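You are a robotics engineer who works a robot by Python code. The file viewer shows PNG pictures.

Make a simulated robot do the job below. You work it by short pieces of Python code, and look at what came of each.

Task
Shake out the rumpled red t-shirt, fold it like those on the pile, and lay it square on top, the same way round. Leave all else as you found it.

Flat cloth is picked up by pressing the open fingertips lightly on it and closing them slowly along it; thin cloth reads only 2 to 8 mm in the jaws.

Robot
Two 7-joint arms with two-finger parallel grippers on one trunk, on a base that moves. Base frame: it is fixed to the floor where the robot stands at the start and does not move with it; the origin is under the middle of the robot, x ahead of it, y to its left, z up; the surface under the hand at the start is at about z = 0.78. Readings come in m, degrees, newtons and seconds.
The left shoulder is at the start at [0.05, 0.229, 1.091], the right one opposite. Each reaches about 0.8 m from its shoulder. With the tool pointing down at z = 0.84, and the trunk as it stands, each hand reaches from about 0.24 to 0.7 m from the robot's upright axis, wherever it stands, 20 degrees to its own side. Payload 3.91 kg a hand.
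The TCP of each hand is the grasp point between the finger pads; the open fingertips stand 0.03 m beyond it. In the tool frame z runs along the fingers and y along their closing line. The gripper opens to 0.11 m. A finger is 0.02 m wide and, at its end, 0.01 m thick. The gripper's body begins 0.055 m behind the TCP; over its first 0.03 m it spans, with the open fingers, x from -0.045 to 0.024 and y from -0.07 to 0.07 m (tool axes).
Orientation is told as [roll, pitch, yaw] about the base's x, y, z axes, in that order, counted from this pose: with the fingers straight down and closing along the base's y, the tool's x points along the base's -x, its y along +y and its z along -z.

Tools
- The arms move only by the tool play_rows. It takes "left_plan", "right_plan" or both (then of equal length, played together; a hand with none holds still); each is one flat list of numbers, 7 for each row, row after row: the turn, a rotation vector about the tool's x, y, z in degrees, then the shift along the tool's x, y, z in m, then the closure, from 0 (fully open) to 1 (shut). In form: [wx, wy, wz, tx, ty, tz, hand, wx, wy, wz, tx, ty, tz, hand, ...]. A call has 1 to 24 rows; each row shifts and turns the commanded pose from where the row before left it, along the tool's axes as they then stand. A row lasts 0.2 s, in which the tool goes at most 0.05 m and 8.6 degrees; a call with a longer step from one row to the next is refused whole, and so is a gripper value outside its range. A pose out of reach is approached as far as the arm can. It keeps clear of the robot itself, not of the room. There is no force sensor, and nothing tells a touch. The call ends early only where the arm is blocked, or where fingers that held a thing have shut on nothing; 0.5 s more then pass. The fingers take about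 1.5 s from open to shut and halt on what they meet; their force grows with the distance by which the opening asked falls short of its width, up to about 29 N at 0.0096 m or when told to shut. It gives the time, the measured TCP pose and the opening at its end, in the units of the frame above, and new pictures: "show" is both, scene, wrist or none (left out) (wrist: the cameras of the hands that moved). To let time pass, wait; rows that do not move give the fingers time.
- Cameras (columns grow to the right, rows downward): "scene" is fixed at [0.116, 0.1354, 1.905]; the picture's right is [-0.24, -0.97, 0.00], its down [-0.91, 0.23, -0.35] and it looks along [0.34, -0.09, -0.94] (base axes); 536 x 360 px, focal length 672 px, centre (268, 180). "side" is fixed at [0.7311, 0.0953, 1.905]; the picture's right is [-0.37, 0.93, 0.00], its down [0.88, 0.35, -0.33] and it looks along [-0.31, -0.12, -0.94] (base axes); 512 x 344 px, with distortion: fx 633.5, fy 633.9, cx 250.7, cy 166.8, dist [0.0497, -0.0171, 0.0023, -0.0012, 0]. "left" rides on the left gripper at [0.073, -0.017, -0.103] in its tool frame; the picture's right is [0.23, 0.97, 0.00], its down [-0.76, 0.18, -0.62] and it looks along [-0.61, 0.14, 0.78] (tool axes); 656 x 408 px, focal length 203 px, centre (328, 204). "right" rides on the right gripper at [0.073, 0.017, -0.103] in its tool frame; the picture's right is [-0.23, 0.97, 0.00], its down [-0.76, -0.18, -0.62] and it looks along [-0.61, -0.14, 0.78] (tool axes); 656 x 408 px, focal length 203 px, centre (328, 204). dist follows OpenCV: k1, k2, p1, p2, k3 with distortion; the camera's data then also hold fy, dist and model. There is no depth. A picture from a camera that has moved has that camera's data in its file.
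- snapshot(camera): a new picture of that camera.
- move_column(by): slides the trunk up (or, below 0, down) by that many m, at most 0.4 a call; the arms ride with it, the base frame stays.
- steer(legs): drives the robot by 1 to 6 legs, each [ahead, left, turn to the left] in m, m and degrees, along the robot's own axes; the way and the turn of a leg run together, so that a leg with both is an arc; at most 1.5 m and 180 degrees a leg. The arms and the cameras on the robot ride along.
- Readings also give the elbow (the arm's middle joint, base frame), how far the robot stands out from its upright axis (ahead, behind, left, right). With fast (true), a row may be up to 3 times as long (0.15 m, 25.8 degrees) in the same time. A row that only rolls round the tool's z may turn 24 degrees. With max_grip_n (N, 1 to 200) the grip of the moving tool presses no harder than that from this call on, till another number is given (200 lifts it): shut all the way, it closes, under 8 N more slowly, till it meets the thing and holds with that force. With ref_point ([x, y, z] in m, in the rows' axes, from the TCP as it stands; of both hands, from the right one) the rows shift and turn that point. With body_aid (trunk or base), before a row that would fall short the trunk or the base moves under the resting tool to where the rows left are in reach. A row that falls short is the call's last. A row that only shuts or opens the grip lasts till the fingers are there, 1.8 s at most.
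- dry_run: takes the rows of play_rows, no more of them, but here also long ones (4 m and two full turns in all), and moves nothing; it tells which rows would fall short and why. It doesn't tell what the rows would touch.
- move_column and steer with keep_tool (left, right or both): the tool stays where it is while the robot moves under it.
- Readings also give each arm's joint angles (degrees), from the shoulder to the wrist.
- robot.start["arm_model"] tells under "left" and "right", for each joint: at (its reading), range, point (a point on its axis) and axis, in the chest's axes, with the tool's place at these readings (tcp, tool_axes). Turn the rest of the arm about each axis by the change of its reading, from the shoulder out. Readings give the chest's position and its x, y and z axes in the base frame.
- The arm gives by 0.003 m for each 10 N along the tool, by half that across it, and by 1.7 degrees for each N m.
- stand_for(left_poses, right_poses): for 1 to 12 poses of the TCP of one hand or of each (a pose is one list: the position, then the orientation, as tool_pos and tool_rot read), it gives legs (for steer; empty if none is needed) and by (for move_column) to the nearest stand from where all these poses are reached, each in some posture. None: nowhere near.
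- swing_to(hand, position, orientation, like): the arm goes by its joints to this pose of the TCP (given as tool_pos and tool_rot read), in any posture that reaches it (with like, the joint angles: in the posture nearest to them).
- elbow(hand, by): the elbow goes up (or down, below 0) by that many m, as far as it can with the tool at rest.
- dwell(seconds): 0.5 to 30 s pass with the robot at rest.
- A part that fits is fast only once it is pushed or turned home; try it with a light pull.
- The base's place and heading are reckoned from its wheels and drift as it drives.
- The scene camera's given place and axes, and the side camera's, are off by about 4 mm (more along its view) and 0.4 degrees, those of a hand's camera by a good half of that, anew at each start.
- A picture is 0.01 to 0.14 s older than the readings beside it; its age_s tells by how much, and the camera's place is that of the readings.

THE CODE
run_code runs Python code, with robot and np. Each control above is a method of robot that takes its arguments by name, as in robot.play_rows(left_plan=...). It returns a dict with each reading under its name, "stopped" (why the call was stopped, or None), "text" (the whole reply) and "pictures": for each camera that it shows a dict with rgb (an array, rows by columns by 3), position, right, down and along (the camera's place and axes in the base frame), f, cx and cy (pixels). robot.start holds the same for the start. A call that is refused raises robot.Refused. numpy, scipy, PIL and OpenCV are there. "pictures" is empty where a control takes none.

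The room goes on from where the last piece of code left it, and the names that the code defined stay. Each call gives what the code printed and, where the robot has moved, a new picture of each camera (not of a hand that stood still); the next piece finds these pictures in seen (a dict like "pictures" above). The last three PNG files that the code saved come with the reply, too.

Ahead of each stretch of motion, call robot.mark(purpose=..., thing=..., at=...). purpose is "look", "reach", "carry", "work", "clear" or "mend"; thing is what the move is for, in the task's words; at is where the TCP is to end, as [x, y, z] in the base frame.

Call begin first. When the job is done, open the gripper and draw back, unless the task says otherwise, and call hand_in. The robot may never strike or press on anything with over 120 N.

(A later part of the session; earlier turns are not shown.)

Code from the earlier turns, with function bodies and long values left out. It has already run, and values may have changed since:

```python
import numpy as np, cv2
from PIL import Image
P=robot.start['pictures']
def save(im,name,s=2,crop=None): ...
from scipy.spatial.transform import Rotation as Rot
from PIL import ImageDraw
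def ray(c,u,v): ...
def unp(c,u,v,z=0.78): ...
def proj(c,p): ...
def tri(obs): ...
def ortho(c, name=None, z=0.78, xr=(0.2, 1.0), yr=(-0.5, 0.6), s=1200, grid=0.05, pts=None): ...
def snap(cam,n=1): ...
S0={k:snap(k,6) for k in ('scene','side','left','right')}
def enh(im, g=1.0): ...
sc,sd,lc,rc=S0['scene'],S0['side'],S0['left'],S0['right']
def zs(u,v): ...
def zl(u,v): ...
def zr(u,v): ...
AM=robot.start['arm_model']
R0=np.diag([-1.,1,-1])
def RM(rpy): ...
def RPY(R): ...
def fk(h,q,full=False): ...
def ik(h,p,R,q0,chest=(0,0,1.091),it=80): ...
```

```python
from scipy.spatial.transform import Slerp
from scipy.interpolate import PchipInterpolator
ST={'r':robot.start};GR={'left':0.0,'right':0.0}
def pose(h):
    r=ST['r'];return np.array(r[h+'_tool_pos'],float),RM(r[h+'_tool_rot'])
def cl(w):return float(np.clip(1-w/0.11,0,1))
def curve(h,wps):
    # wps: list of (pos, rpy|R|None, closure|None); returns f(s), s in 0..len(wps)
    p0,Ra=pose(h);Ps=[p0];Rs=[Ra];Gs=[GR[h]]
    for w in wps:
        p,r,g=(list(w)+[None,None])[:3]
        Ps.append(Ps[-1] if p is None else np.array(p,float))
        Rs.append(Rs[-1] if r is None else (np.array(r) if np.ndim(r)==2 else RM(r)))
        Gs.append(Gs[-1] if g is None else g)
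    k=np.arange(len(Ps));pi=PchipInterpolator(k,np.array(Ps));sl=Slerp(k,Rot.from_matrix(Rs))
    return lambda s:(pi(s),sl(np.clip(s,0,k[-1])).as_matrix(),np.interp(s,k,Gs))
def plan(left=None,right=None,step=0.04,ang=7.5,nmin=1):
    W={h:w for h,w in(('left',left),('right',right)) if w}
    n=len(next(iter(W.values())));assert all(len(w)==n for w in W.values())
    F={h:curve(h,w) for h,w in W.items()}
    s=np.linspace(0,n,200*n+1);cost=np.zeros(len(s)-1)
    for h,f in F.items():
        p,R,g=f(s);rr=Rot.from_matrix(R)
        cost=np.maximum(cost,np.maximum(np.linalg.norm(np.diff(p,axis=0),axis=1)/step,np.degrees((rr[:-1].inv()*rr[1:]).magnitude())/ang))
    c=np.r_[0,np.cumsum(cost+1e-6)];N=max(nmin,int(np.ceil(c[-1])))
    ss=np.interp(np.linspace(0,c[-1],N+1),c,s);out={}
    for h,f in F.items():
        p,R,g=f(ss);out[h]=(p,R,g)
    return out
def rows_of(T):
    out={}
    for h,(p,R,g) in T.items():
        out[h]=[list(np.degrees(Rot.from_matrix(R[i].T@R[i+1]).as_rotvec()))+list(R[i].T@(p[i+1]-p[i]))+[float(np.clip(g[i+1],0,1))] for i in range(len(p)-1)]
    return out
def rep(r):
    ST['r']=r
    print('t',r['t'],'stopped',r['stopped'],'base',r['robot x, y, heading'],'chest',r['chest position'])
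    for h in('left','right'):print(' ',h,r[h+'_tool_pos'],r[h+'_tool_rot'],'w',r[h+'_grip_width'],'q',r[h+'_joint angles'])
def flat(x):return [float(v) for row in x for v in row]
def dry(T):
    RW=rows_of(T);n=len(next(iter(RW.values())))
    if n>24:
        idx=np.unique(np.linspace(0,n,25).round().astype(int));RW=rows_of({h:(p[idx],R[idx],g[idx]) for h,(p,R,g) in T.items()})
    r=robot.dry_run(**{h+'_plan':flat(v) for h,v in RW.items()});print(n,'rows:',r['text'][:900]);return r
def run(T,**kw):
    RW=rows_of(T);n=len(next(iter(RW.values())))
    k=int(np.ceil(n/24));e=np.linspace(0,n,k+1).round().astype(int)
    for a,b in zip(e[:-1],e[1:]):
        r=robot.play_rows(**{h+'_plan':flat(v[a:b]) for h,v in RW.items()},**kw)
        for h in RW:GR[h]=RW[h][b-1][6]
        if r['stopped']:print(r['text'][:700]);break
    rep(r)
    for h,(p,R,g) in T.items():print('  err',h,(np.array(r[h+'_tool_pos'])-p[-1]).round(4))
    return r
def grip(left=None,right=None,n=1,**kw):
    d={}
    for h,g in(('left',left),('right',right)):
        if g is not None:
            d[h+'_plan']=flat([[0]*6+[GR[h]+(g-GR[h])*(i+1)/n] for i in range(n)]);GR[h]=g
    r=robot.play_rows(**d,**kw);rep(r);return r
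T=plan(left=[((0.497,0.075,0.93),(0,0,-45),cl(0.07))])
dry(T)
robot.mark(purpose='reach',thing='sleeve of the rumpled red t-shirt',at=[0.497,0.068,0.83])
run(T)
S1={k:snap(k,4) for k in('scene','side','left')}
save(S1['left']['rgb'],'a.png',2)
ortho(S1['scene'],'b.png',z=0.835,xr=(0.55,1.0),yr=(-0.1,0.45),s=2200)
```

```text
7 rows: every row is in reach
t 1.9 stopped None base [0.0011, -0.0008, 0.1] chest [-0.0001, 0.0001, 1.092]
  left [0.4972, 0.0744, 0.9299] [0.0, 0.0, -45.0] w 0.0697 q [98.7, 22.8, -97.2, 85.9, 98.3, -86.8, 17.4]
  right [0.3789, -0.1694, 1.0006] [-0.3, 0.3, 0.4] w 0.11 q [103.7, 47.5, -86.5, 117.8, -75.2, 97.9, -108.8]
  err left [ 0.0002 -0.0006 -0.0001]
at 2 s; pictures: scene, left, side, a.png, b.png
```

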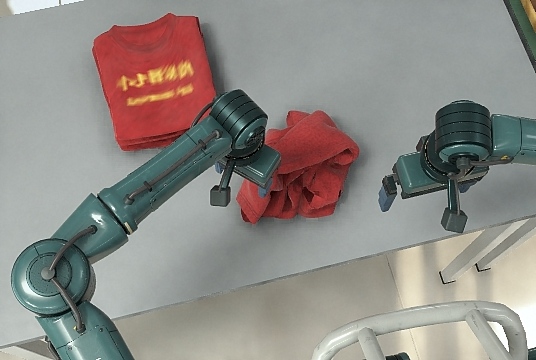

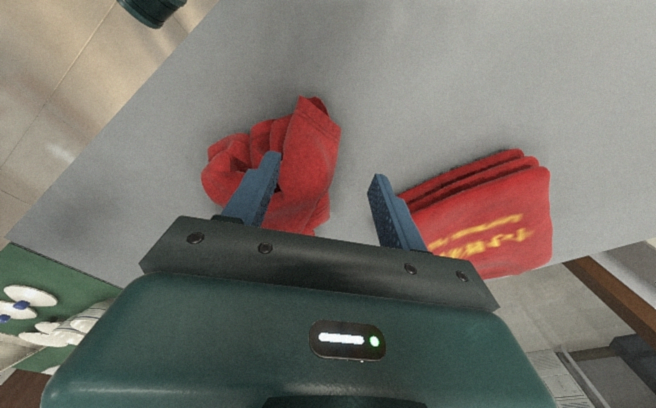

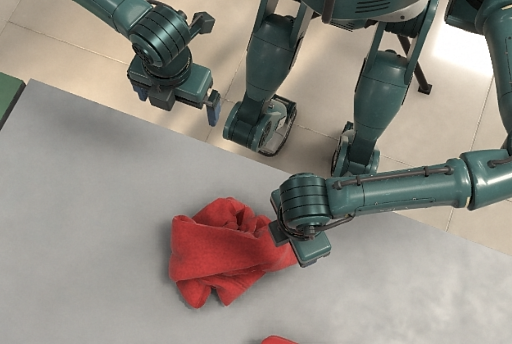

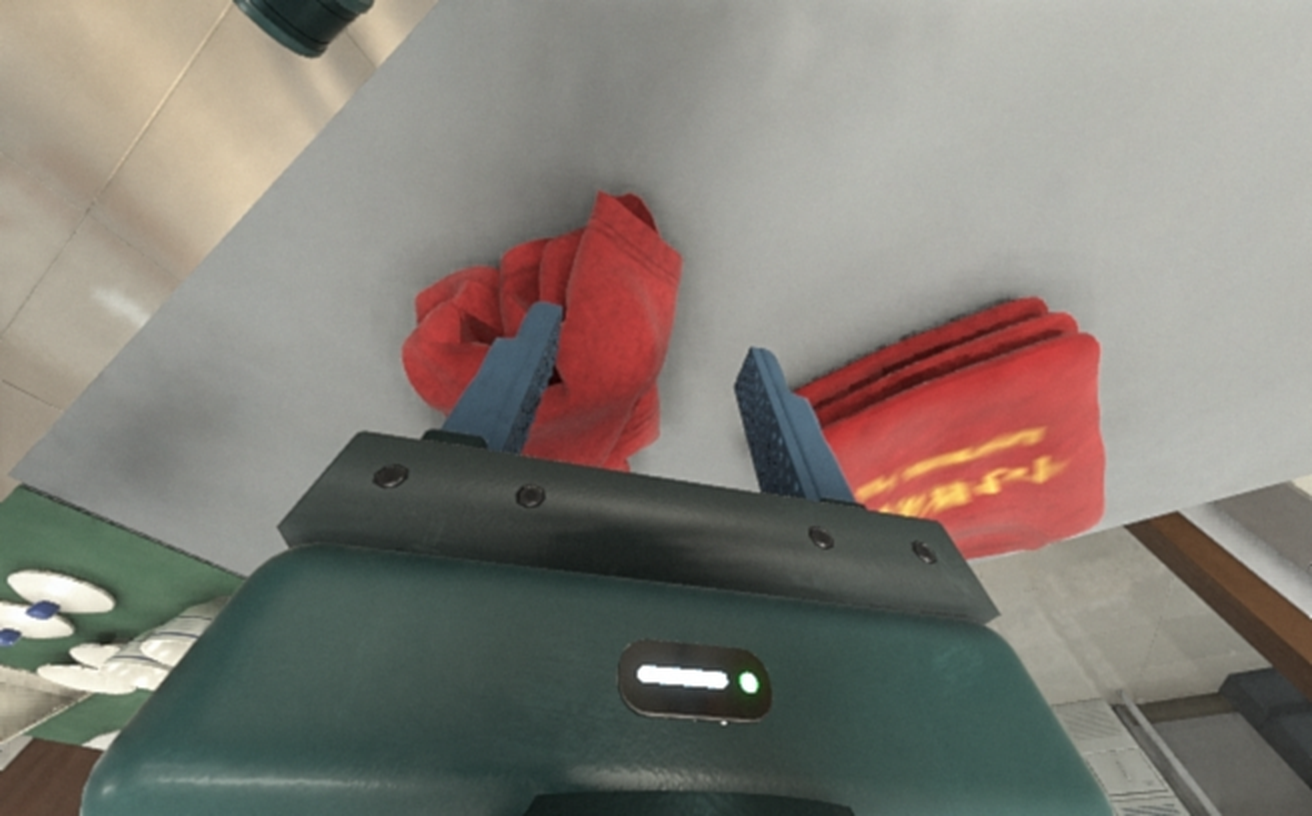

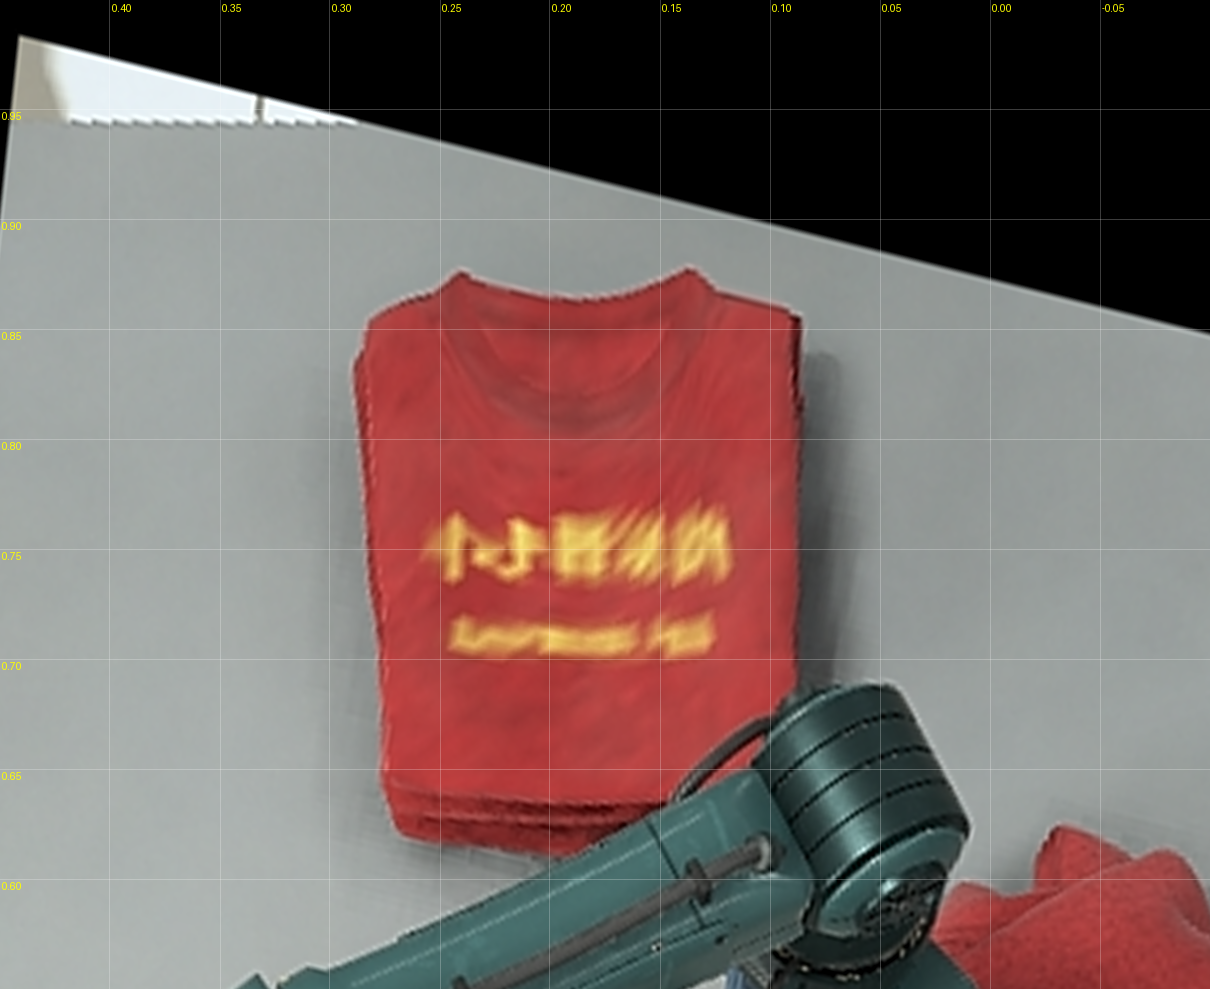

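```python
l1=S1['left']
def z1(u,v):return (l1,u/2-0.5,v/2-0.5)
for n,o in dict(cuffA=[zs(235,995),zl(1192,148),zr(700,88),z1(599,192)],cuffB=[zs(90,790),zl(1248,465),z1(681,260)],cuffB2=[zs(90,790),z1(681,260)],pit=[zs(410,570),zl(830,410),z1(563,380)],
  pileNL=[(lc,80+1040/3.5,650/3.5),zr(1232,560),z1(1095,338)]).items():
    p,e=tri(o);print(n,p.round(3),e)
save(l1['rgb'],'a.png',7,(230,80,400,240))
ortho(l1,'b.png',z=0.815,xr=(0.4,0.65),yr=(-0.1,0.2),s=3600,grid=0.025)
ortho(S0['scene'],'c.png',z=0.815,xr=(0.4,0.65),yr=(-0.1,0.2),s=3600,grid=0.025)
```

```text
cuffA [0.453 0.069 0.787] [0.0079, 0.0051, 0.0043, 0.0063]
cuffB [0.512 0.088 0.779] [0.0095, 0.0042, 0.0061]
cuffB2 [0.471 0.099 0.899] [0.0051, 0.0051]
pit [0.505 0.022 0.879] [0.0039, 0.0059, 0.004]
pileNL [0.641 0.256 0.84 ] [0.0005, 0.0043, 0.0038]
at 2 s; pictures: a.png, b.png, c.png
```

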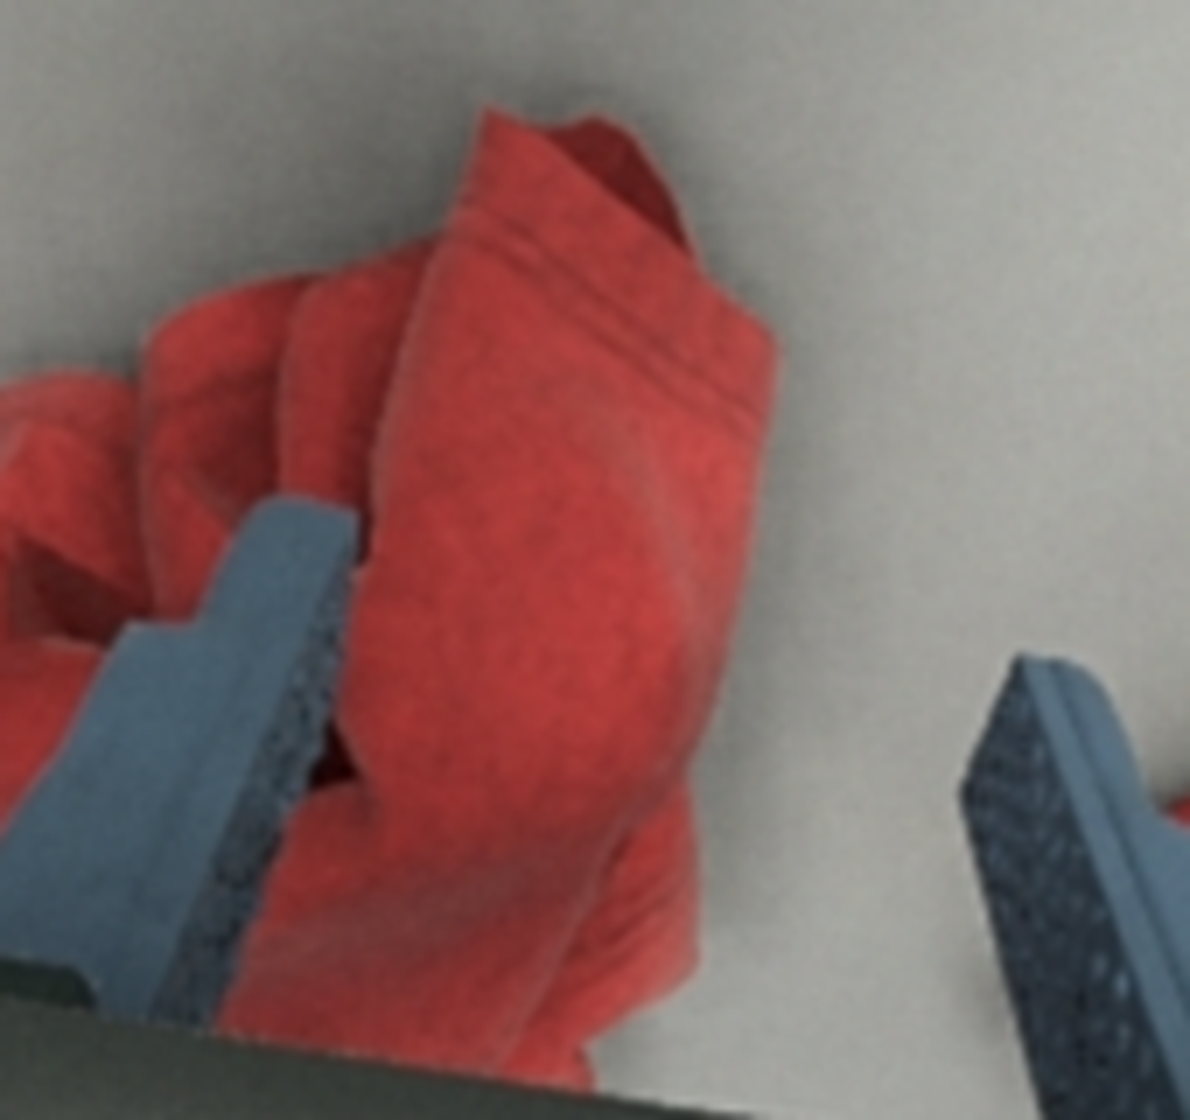

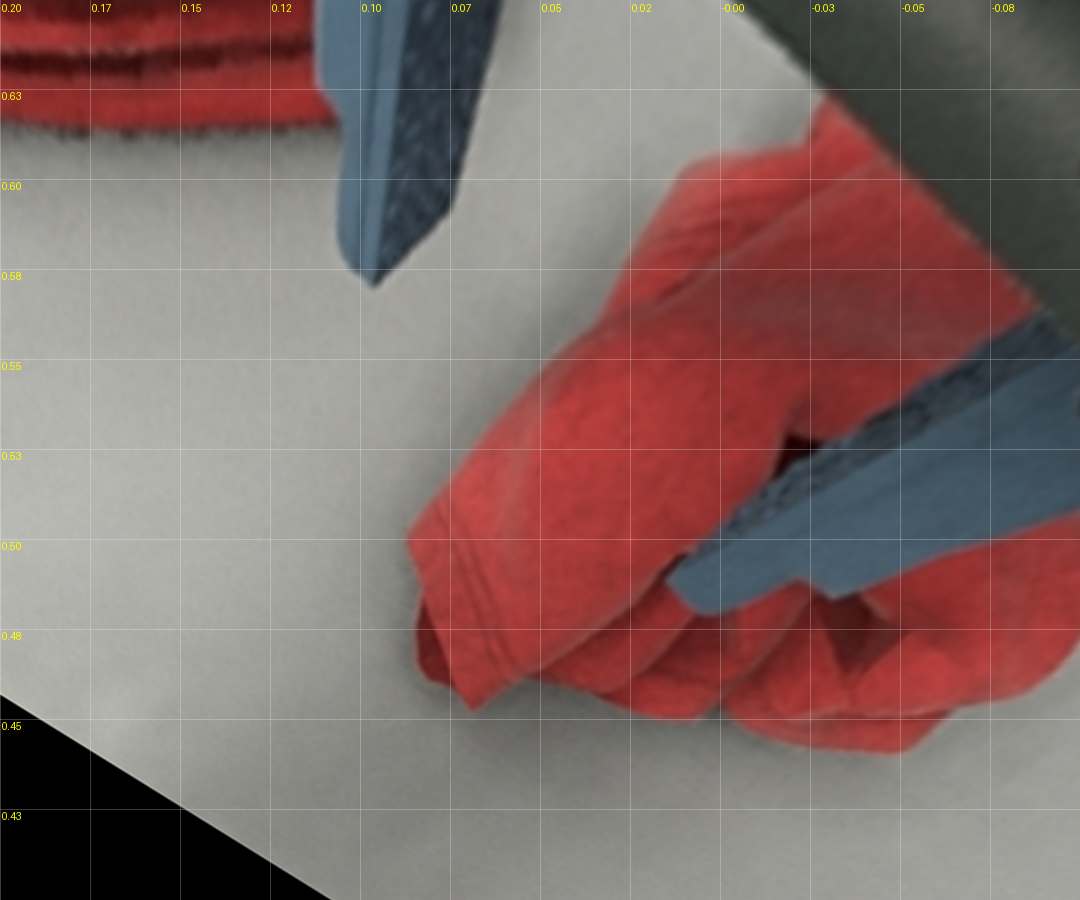

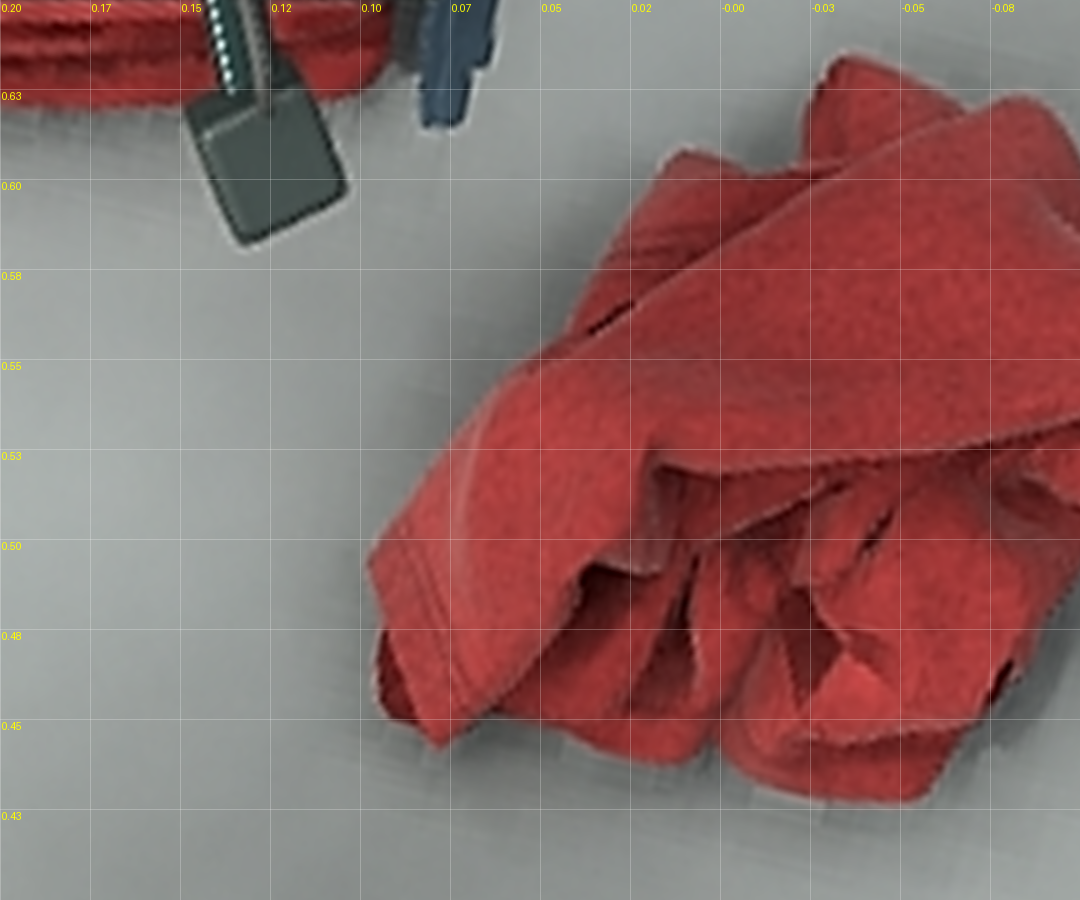

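```python
robot.mark(purpose='reach',thing='sleeve of the rumpled red t-shirt',at=[0.501,0.056,0.848])
run(plan(left=[((0.501,0.058,0.895),),((0.501,0.056,0.848),)],step=0.025))
grip(left=1.0)
save(snap('left',2)['rgb'],'a.png',2)
```

```text
t 3.1 stopped None base [0.0011, -0.0008, 0.1] chest [0.0, 0.0002, 1.0889]
  left [0.5007, 0.0562, 0.8479] [-0.1, 0.0, -45.0] w 0.0697 q [91.8, 18.7, -102.0, 82.3, 93.3, -79.0, 18.1]
  right [0.379, -0.1693, 1.001] [-0.3, 0.3, 0.4] w 0.11 q [104.0, 47.4, -86.3, 117.6, -74.8, 98.2, -108.8]
  err left [-0.0003  0.0002 -0.0001]
t 8.3 stopped None base [0.0011, -0.0008, 0.1] chest [0.0, 0.0001, 1.0889]
  left [0.5008, 0.0566, 0.8477] [-0.1, 0.0, -45.0] w 0.005 q [91.7, 18.8, -101.9, 82.3, 93.3, -79.0, 18.1]
  right [0.379, -0.1694, 1.0006] [-0.3, 0.3, 0.4] w 0.11 q [104.0, 47.4, -86.3, 117.6, -74.9, 98.2, -108.8]
at 8 s; pictures: scene, left, side, a.png
```

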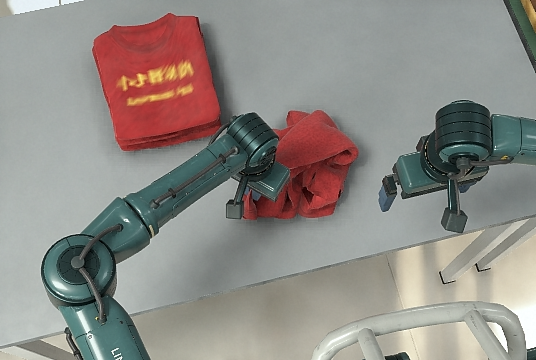

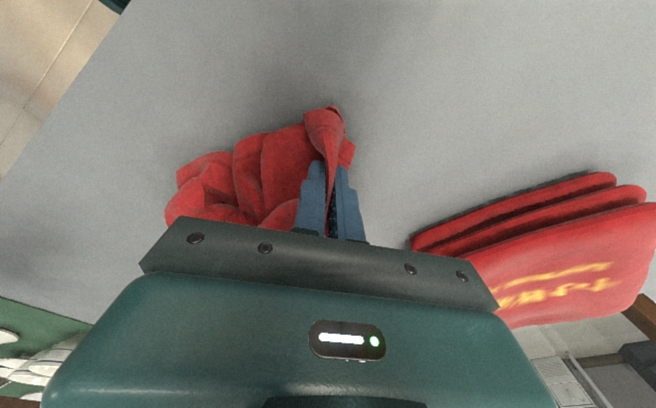

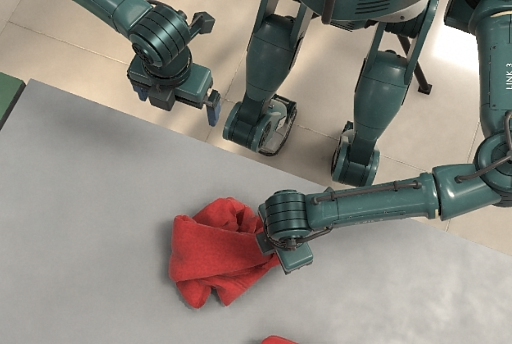

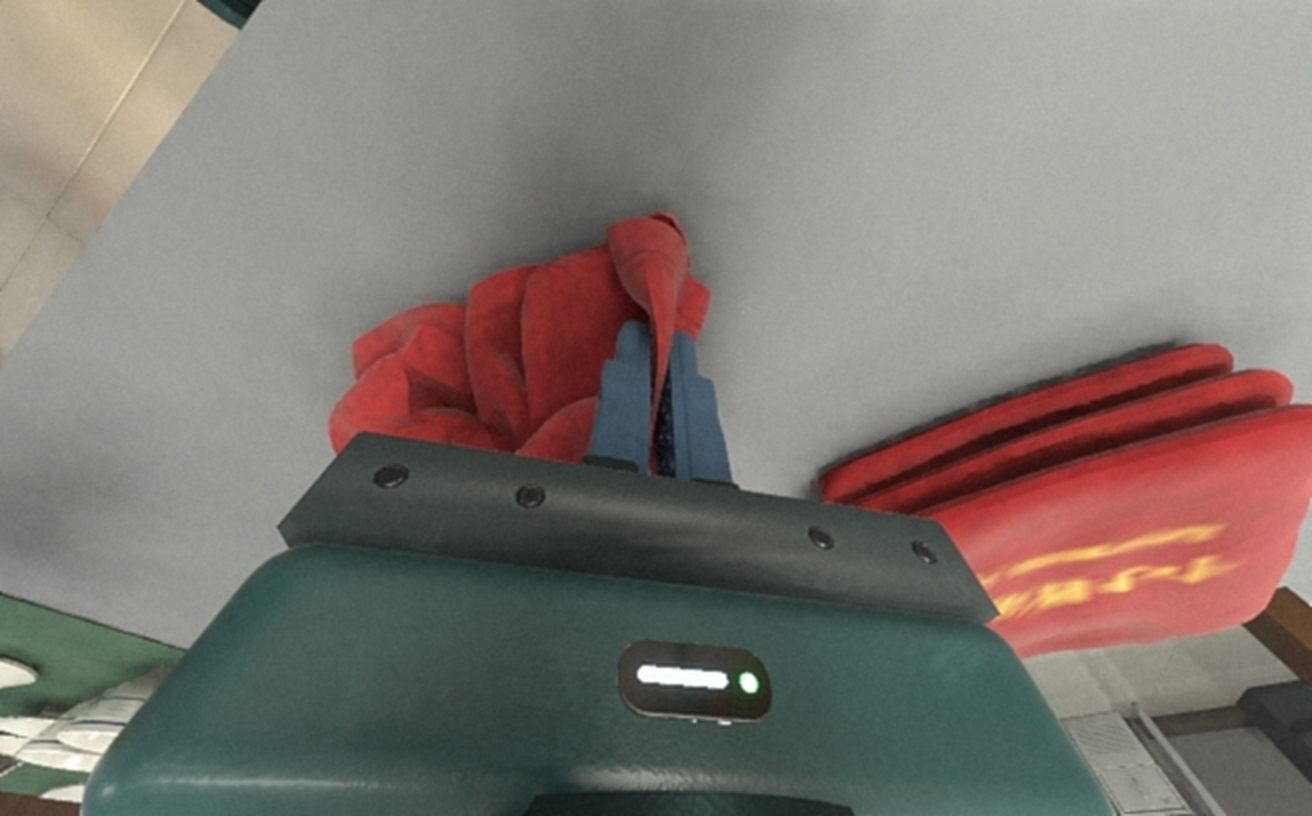

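```python
T=plan(left=[((0.505,0.03,1.0),(0,-10,-45)),((0.52,-0.02,1.29),(0,-60,-45))])
dry(T)
robot.mark(purpose='work',thing='rumpled red t-shirt: lift it by the sleeve to shake it out',at=[0.52,-0.02,1.47])
run(T)
r=robot.move_column(by=0.18);rep(r)
S2={k:snap(k,4) for k in('scene','side','left','right')}
save(S2['scene']['rgb'],'a.png',2.4);save(S2['side']['rgb'],'b.png',2.4);save(S2['right']['rgb'],'c.png',2)
```

```text
12 rows: every row is in reach
t 11.2 stopped None base [0.0011, -0.0008, 0.1] chest [0.0002, 0.0002, 1.0916]
  left [0.5193, -0.0202, 1.2909] [0.1, -60.0, -45.1] w 0.005 q [117.8, 23.6, -72.4, 84.6, 90.2, -64.3, 26.0]
  right [0.3791, -0.1693, 1.0006] [-0.3, 0.3, 0.4] w 0.11 q [103.7, 47.4, -86.5, 117.8, -75.2, 98.0, -108.8]
  err left [-0.0007 -0.0002  0.0009]
t 14.1 stopped None base [0.0011, -0.0008, 0.1] chest [0.0001, -0.0, 1.2714]
  left [0.5202, -0.0208, 1.4697] [0.1, -60.0, -45.0] w 0.005 q [118.4, 23.8, -73.6, 84.6, 90.9, -63.4, 26.1]
  right [0.3792, -0.1695, 1.1796] [-0.3, 0.3, 0.4] w 0.11 q [103.8, 47.4, -86.7, 117.8, -75.2, 97.8, -108.8]
at 16 s; pictures: scene, right, left, side, a.png, b.png, c.png
```

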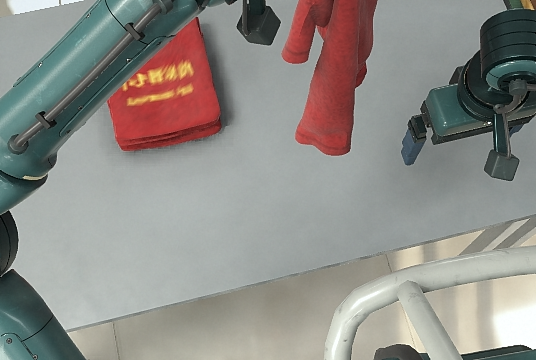

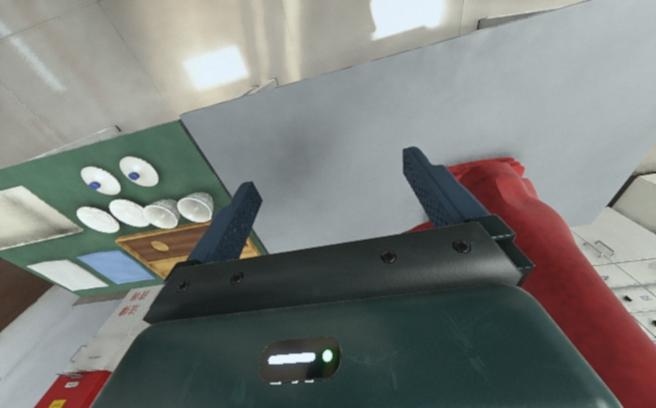

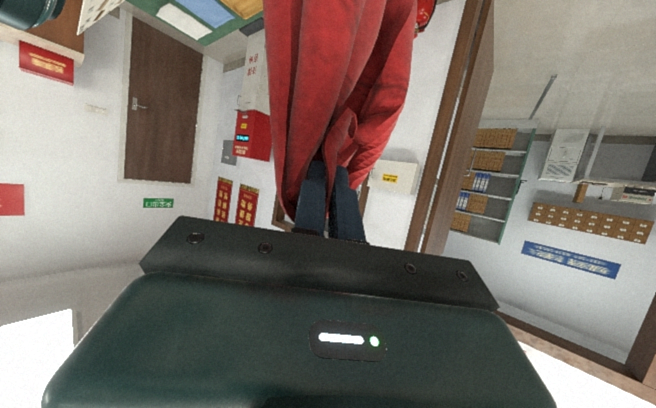

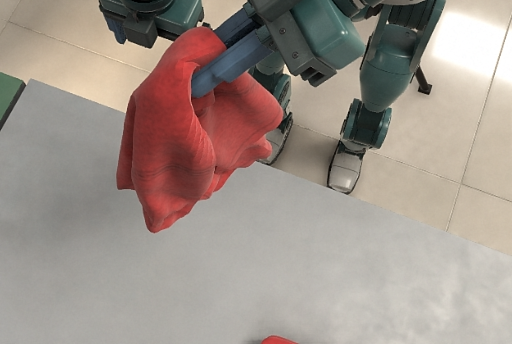

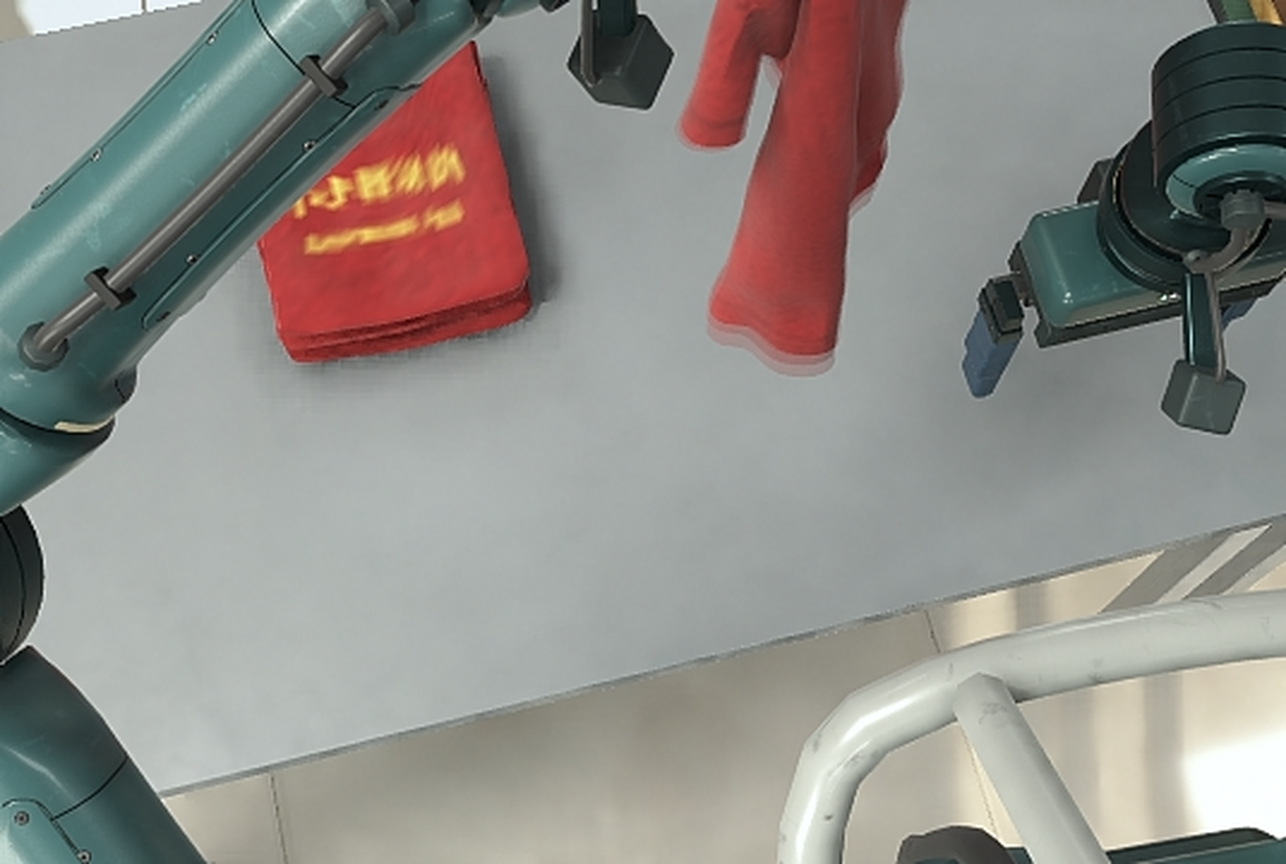

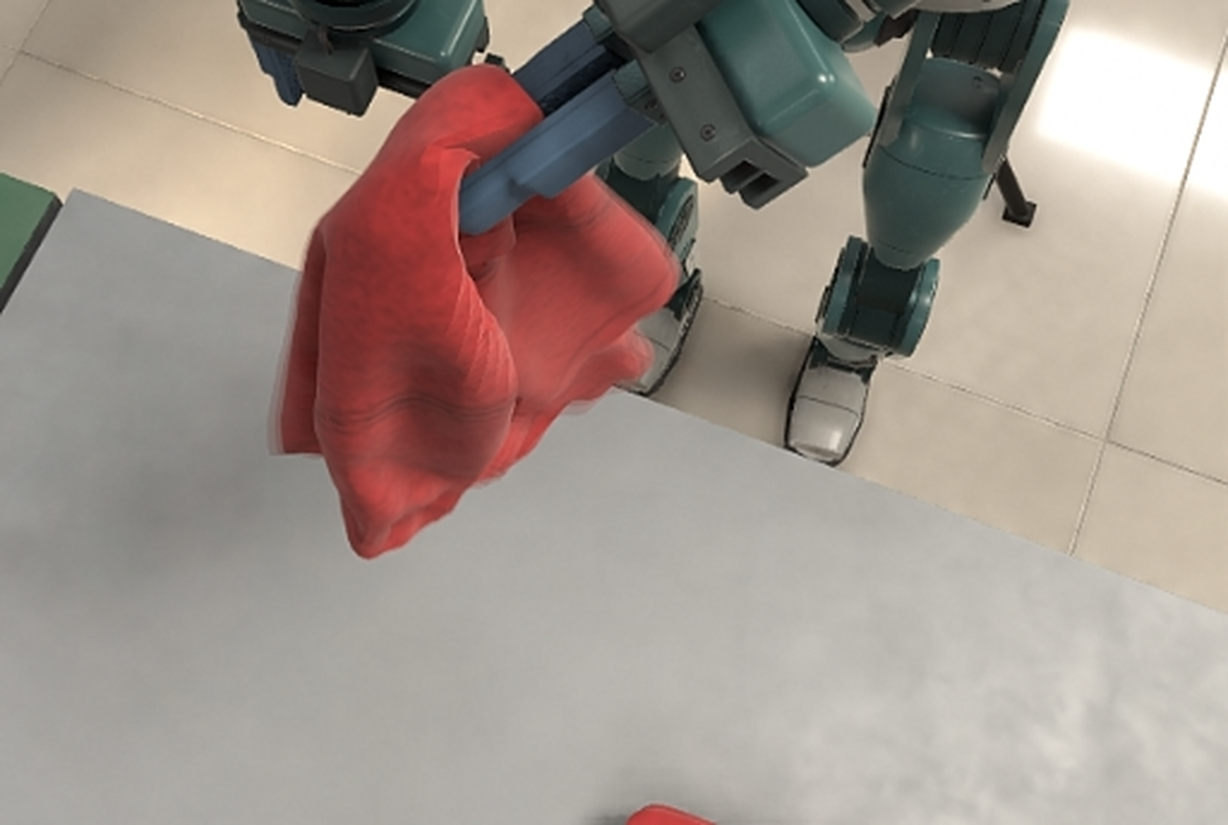

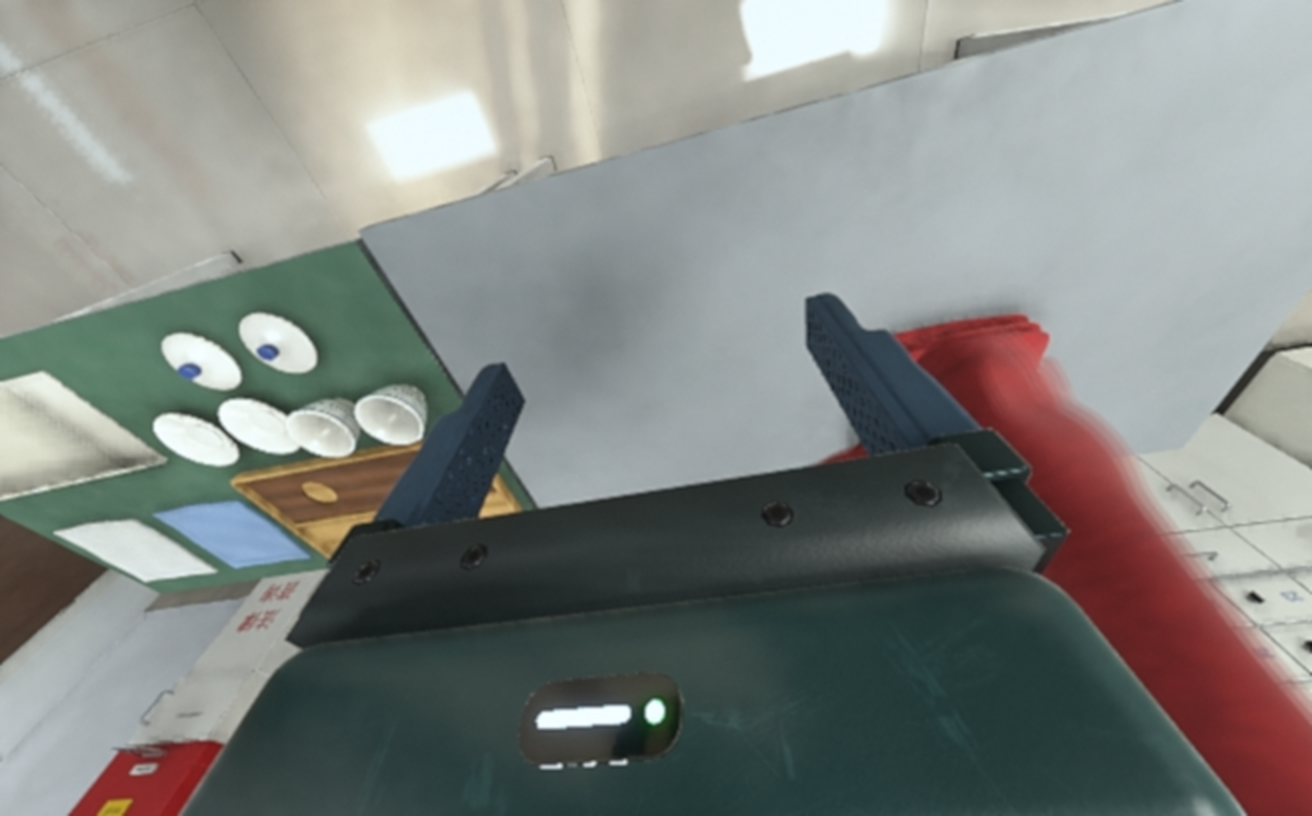

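```python
S2={k:snap(k,1) for k in('scene','side','left','right')}
save(S2['scene']['rgb'],'a.png',6,(240,0,420,170));save(S2['side']['rgb'],'b.png',5,(90,10,310,245));save(S2['left']['rgb'],'c.png',4.5,(230,0,460,240))
for n,(u,v) in dict(sleeve=(295,58),hem=(330,150)).items():
    print(n,[unp(S2['scene'],u,v,z).round(3) for z in(0.85,0.95,1.05,1.15)])
```

```text
sleeve [array([ 0.717, -0.065,  0.85 ]), array([ 0.66 , -0.046,  0.95 ]), array([ 0.603, -0.027,  1.05 ]), array([ 0.546, -0.008,  1.15 ])]
hem [array([ 0.528, -0.077,  0.85 ]), array([ 0.489, -0.057,  0.95 ]), array([ 0.45 , -0.037,  1.05 ]), array([ 0.411, -0.017,  1.15 ])]
at 17 s; pictures: a.png, b.png, c.png
```

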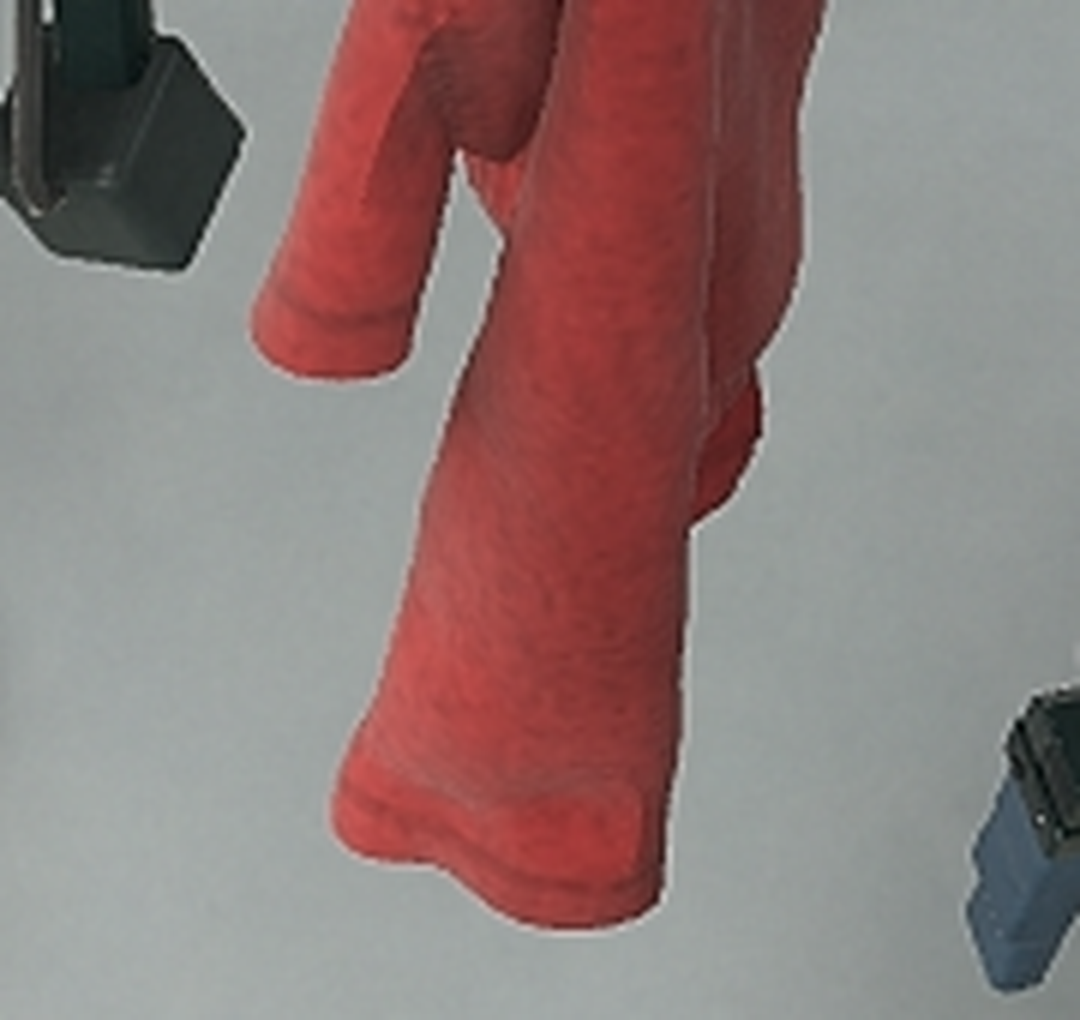

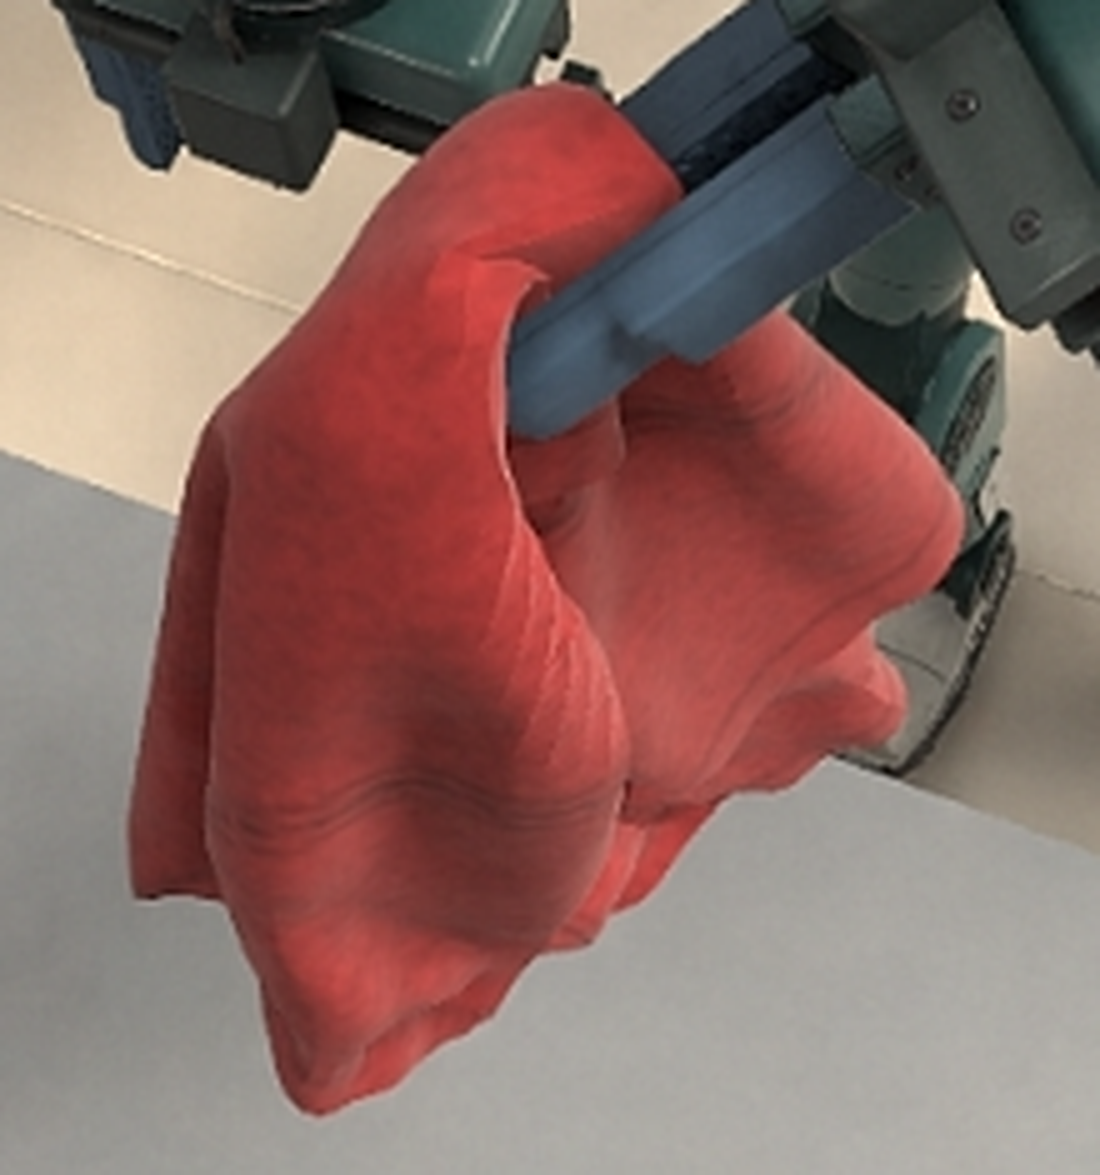

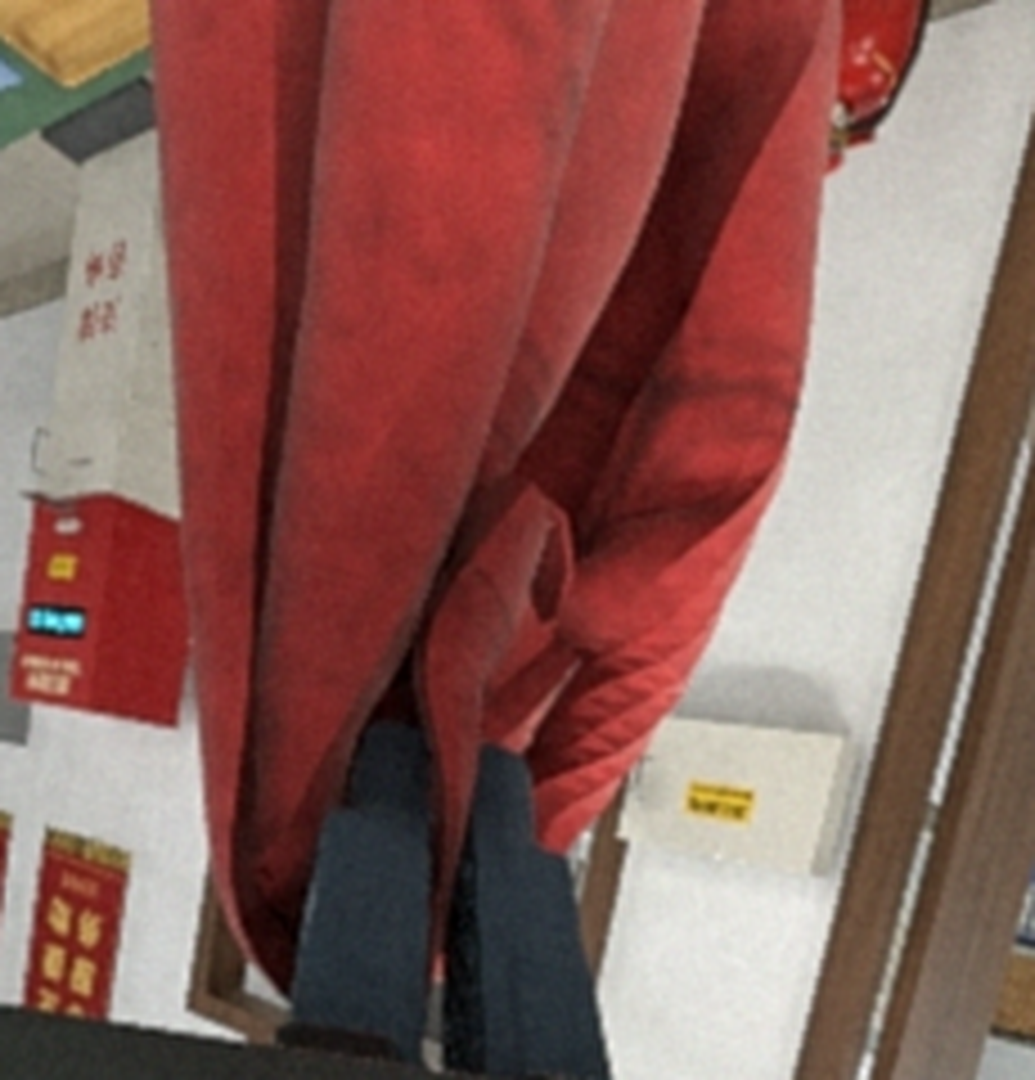

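```python
T=plan(right=[((0.52,-0.25,1.15),(0,-65,65),cl(0.07))])
dry(T)
robot.mark(purpose='reach',thing='other shoulder of the red t-shirt',at=[0.52,-0.25,1.15])
run(T)
S3={k:snap(k,1) for k in('scene','side','left','right')}
save(S3['right']['rgb'][::-1,::-1].copy(),'a.png',2)
```

```text
12 rows: right hand would fall short: row 8, 9, 10, 11, 12 (row 8: joint 7 at its end (1 is at the shoulder); short by 0.007 m and 4.0 degrees; another posture of the arm reaches the last pose; with body_aid the robot looks for a place from which the rows are in reach)
t 19.5 stopped None base [0.0011, -0.0008, 0.1] chest [0.0, 0.0002, 1.2713]
  left [0.5196, -0.0204, 1.4704] [0.1, -60.1, -45.1] w 0.005 q [118.5, 23.8, -73.5, 84.6, 90.9, -63.5, 26.0]
  right [0.4669, -0.2199, 1.1622] [11.6, -40.2, 33.6] w 0.0829 q [60.2, 67.2, -48.3, 117.5, -89.6, 65.9, -172.6]
  err right [-0.0531  0.0301  0.0122]
at 20 s; pictures: scene, right, side, a.png
```

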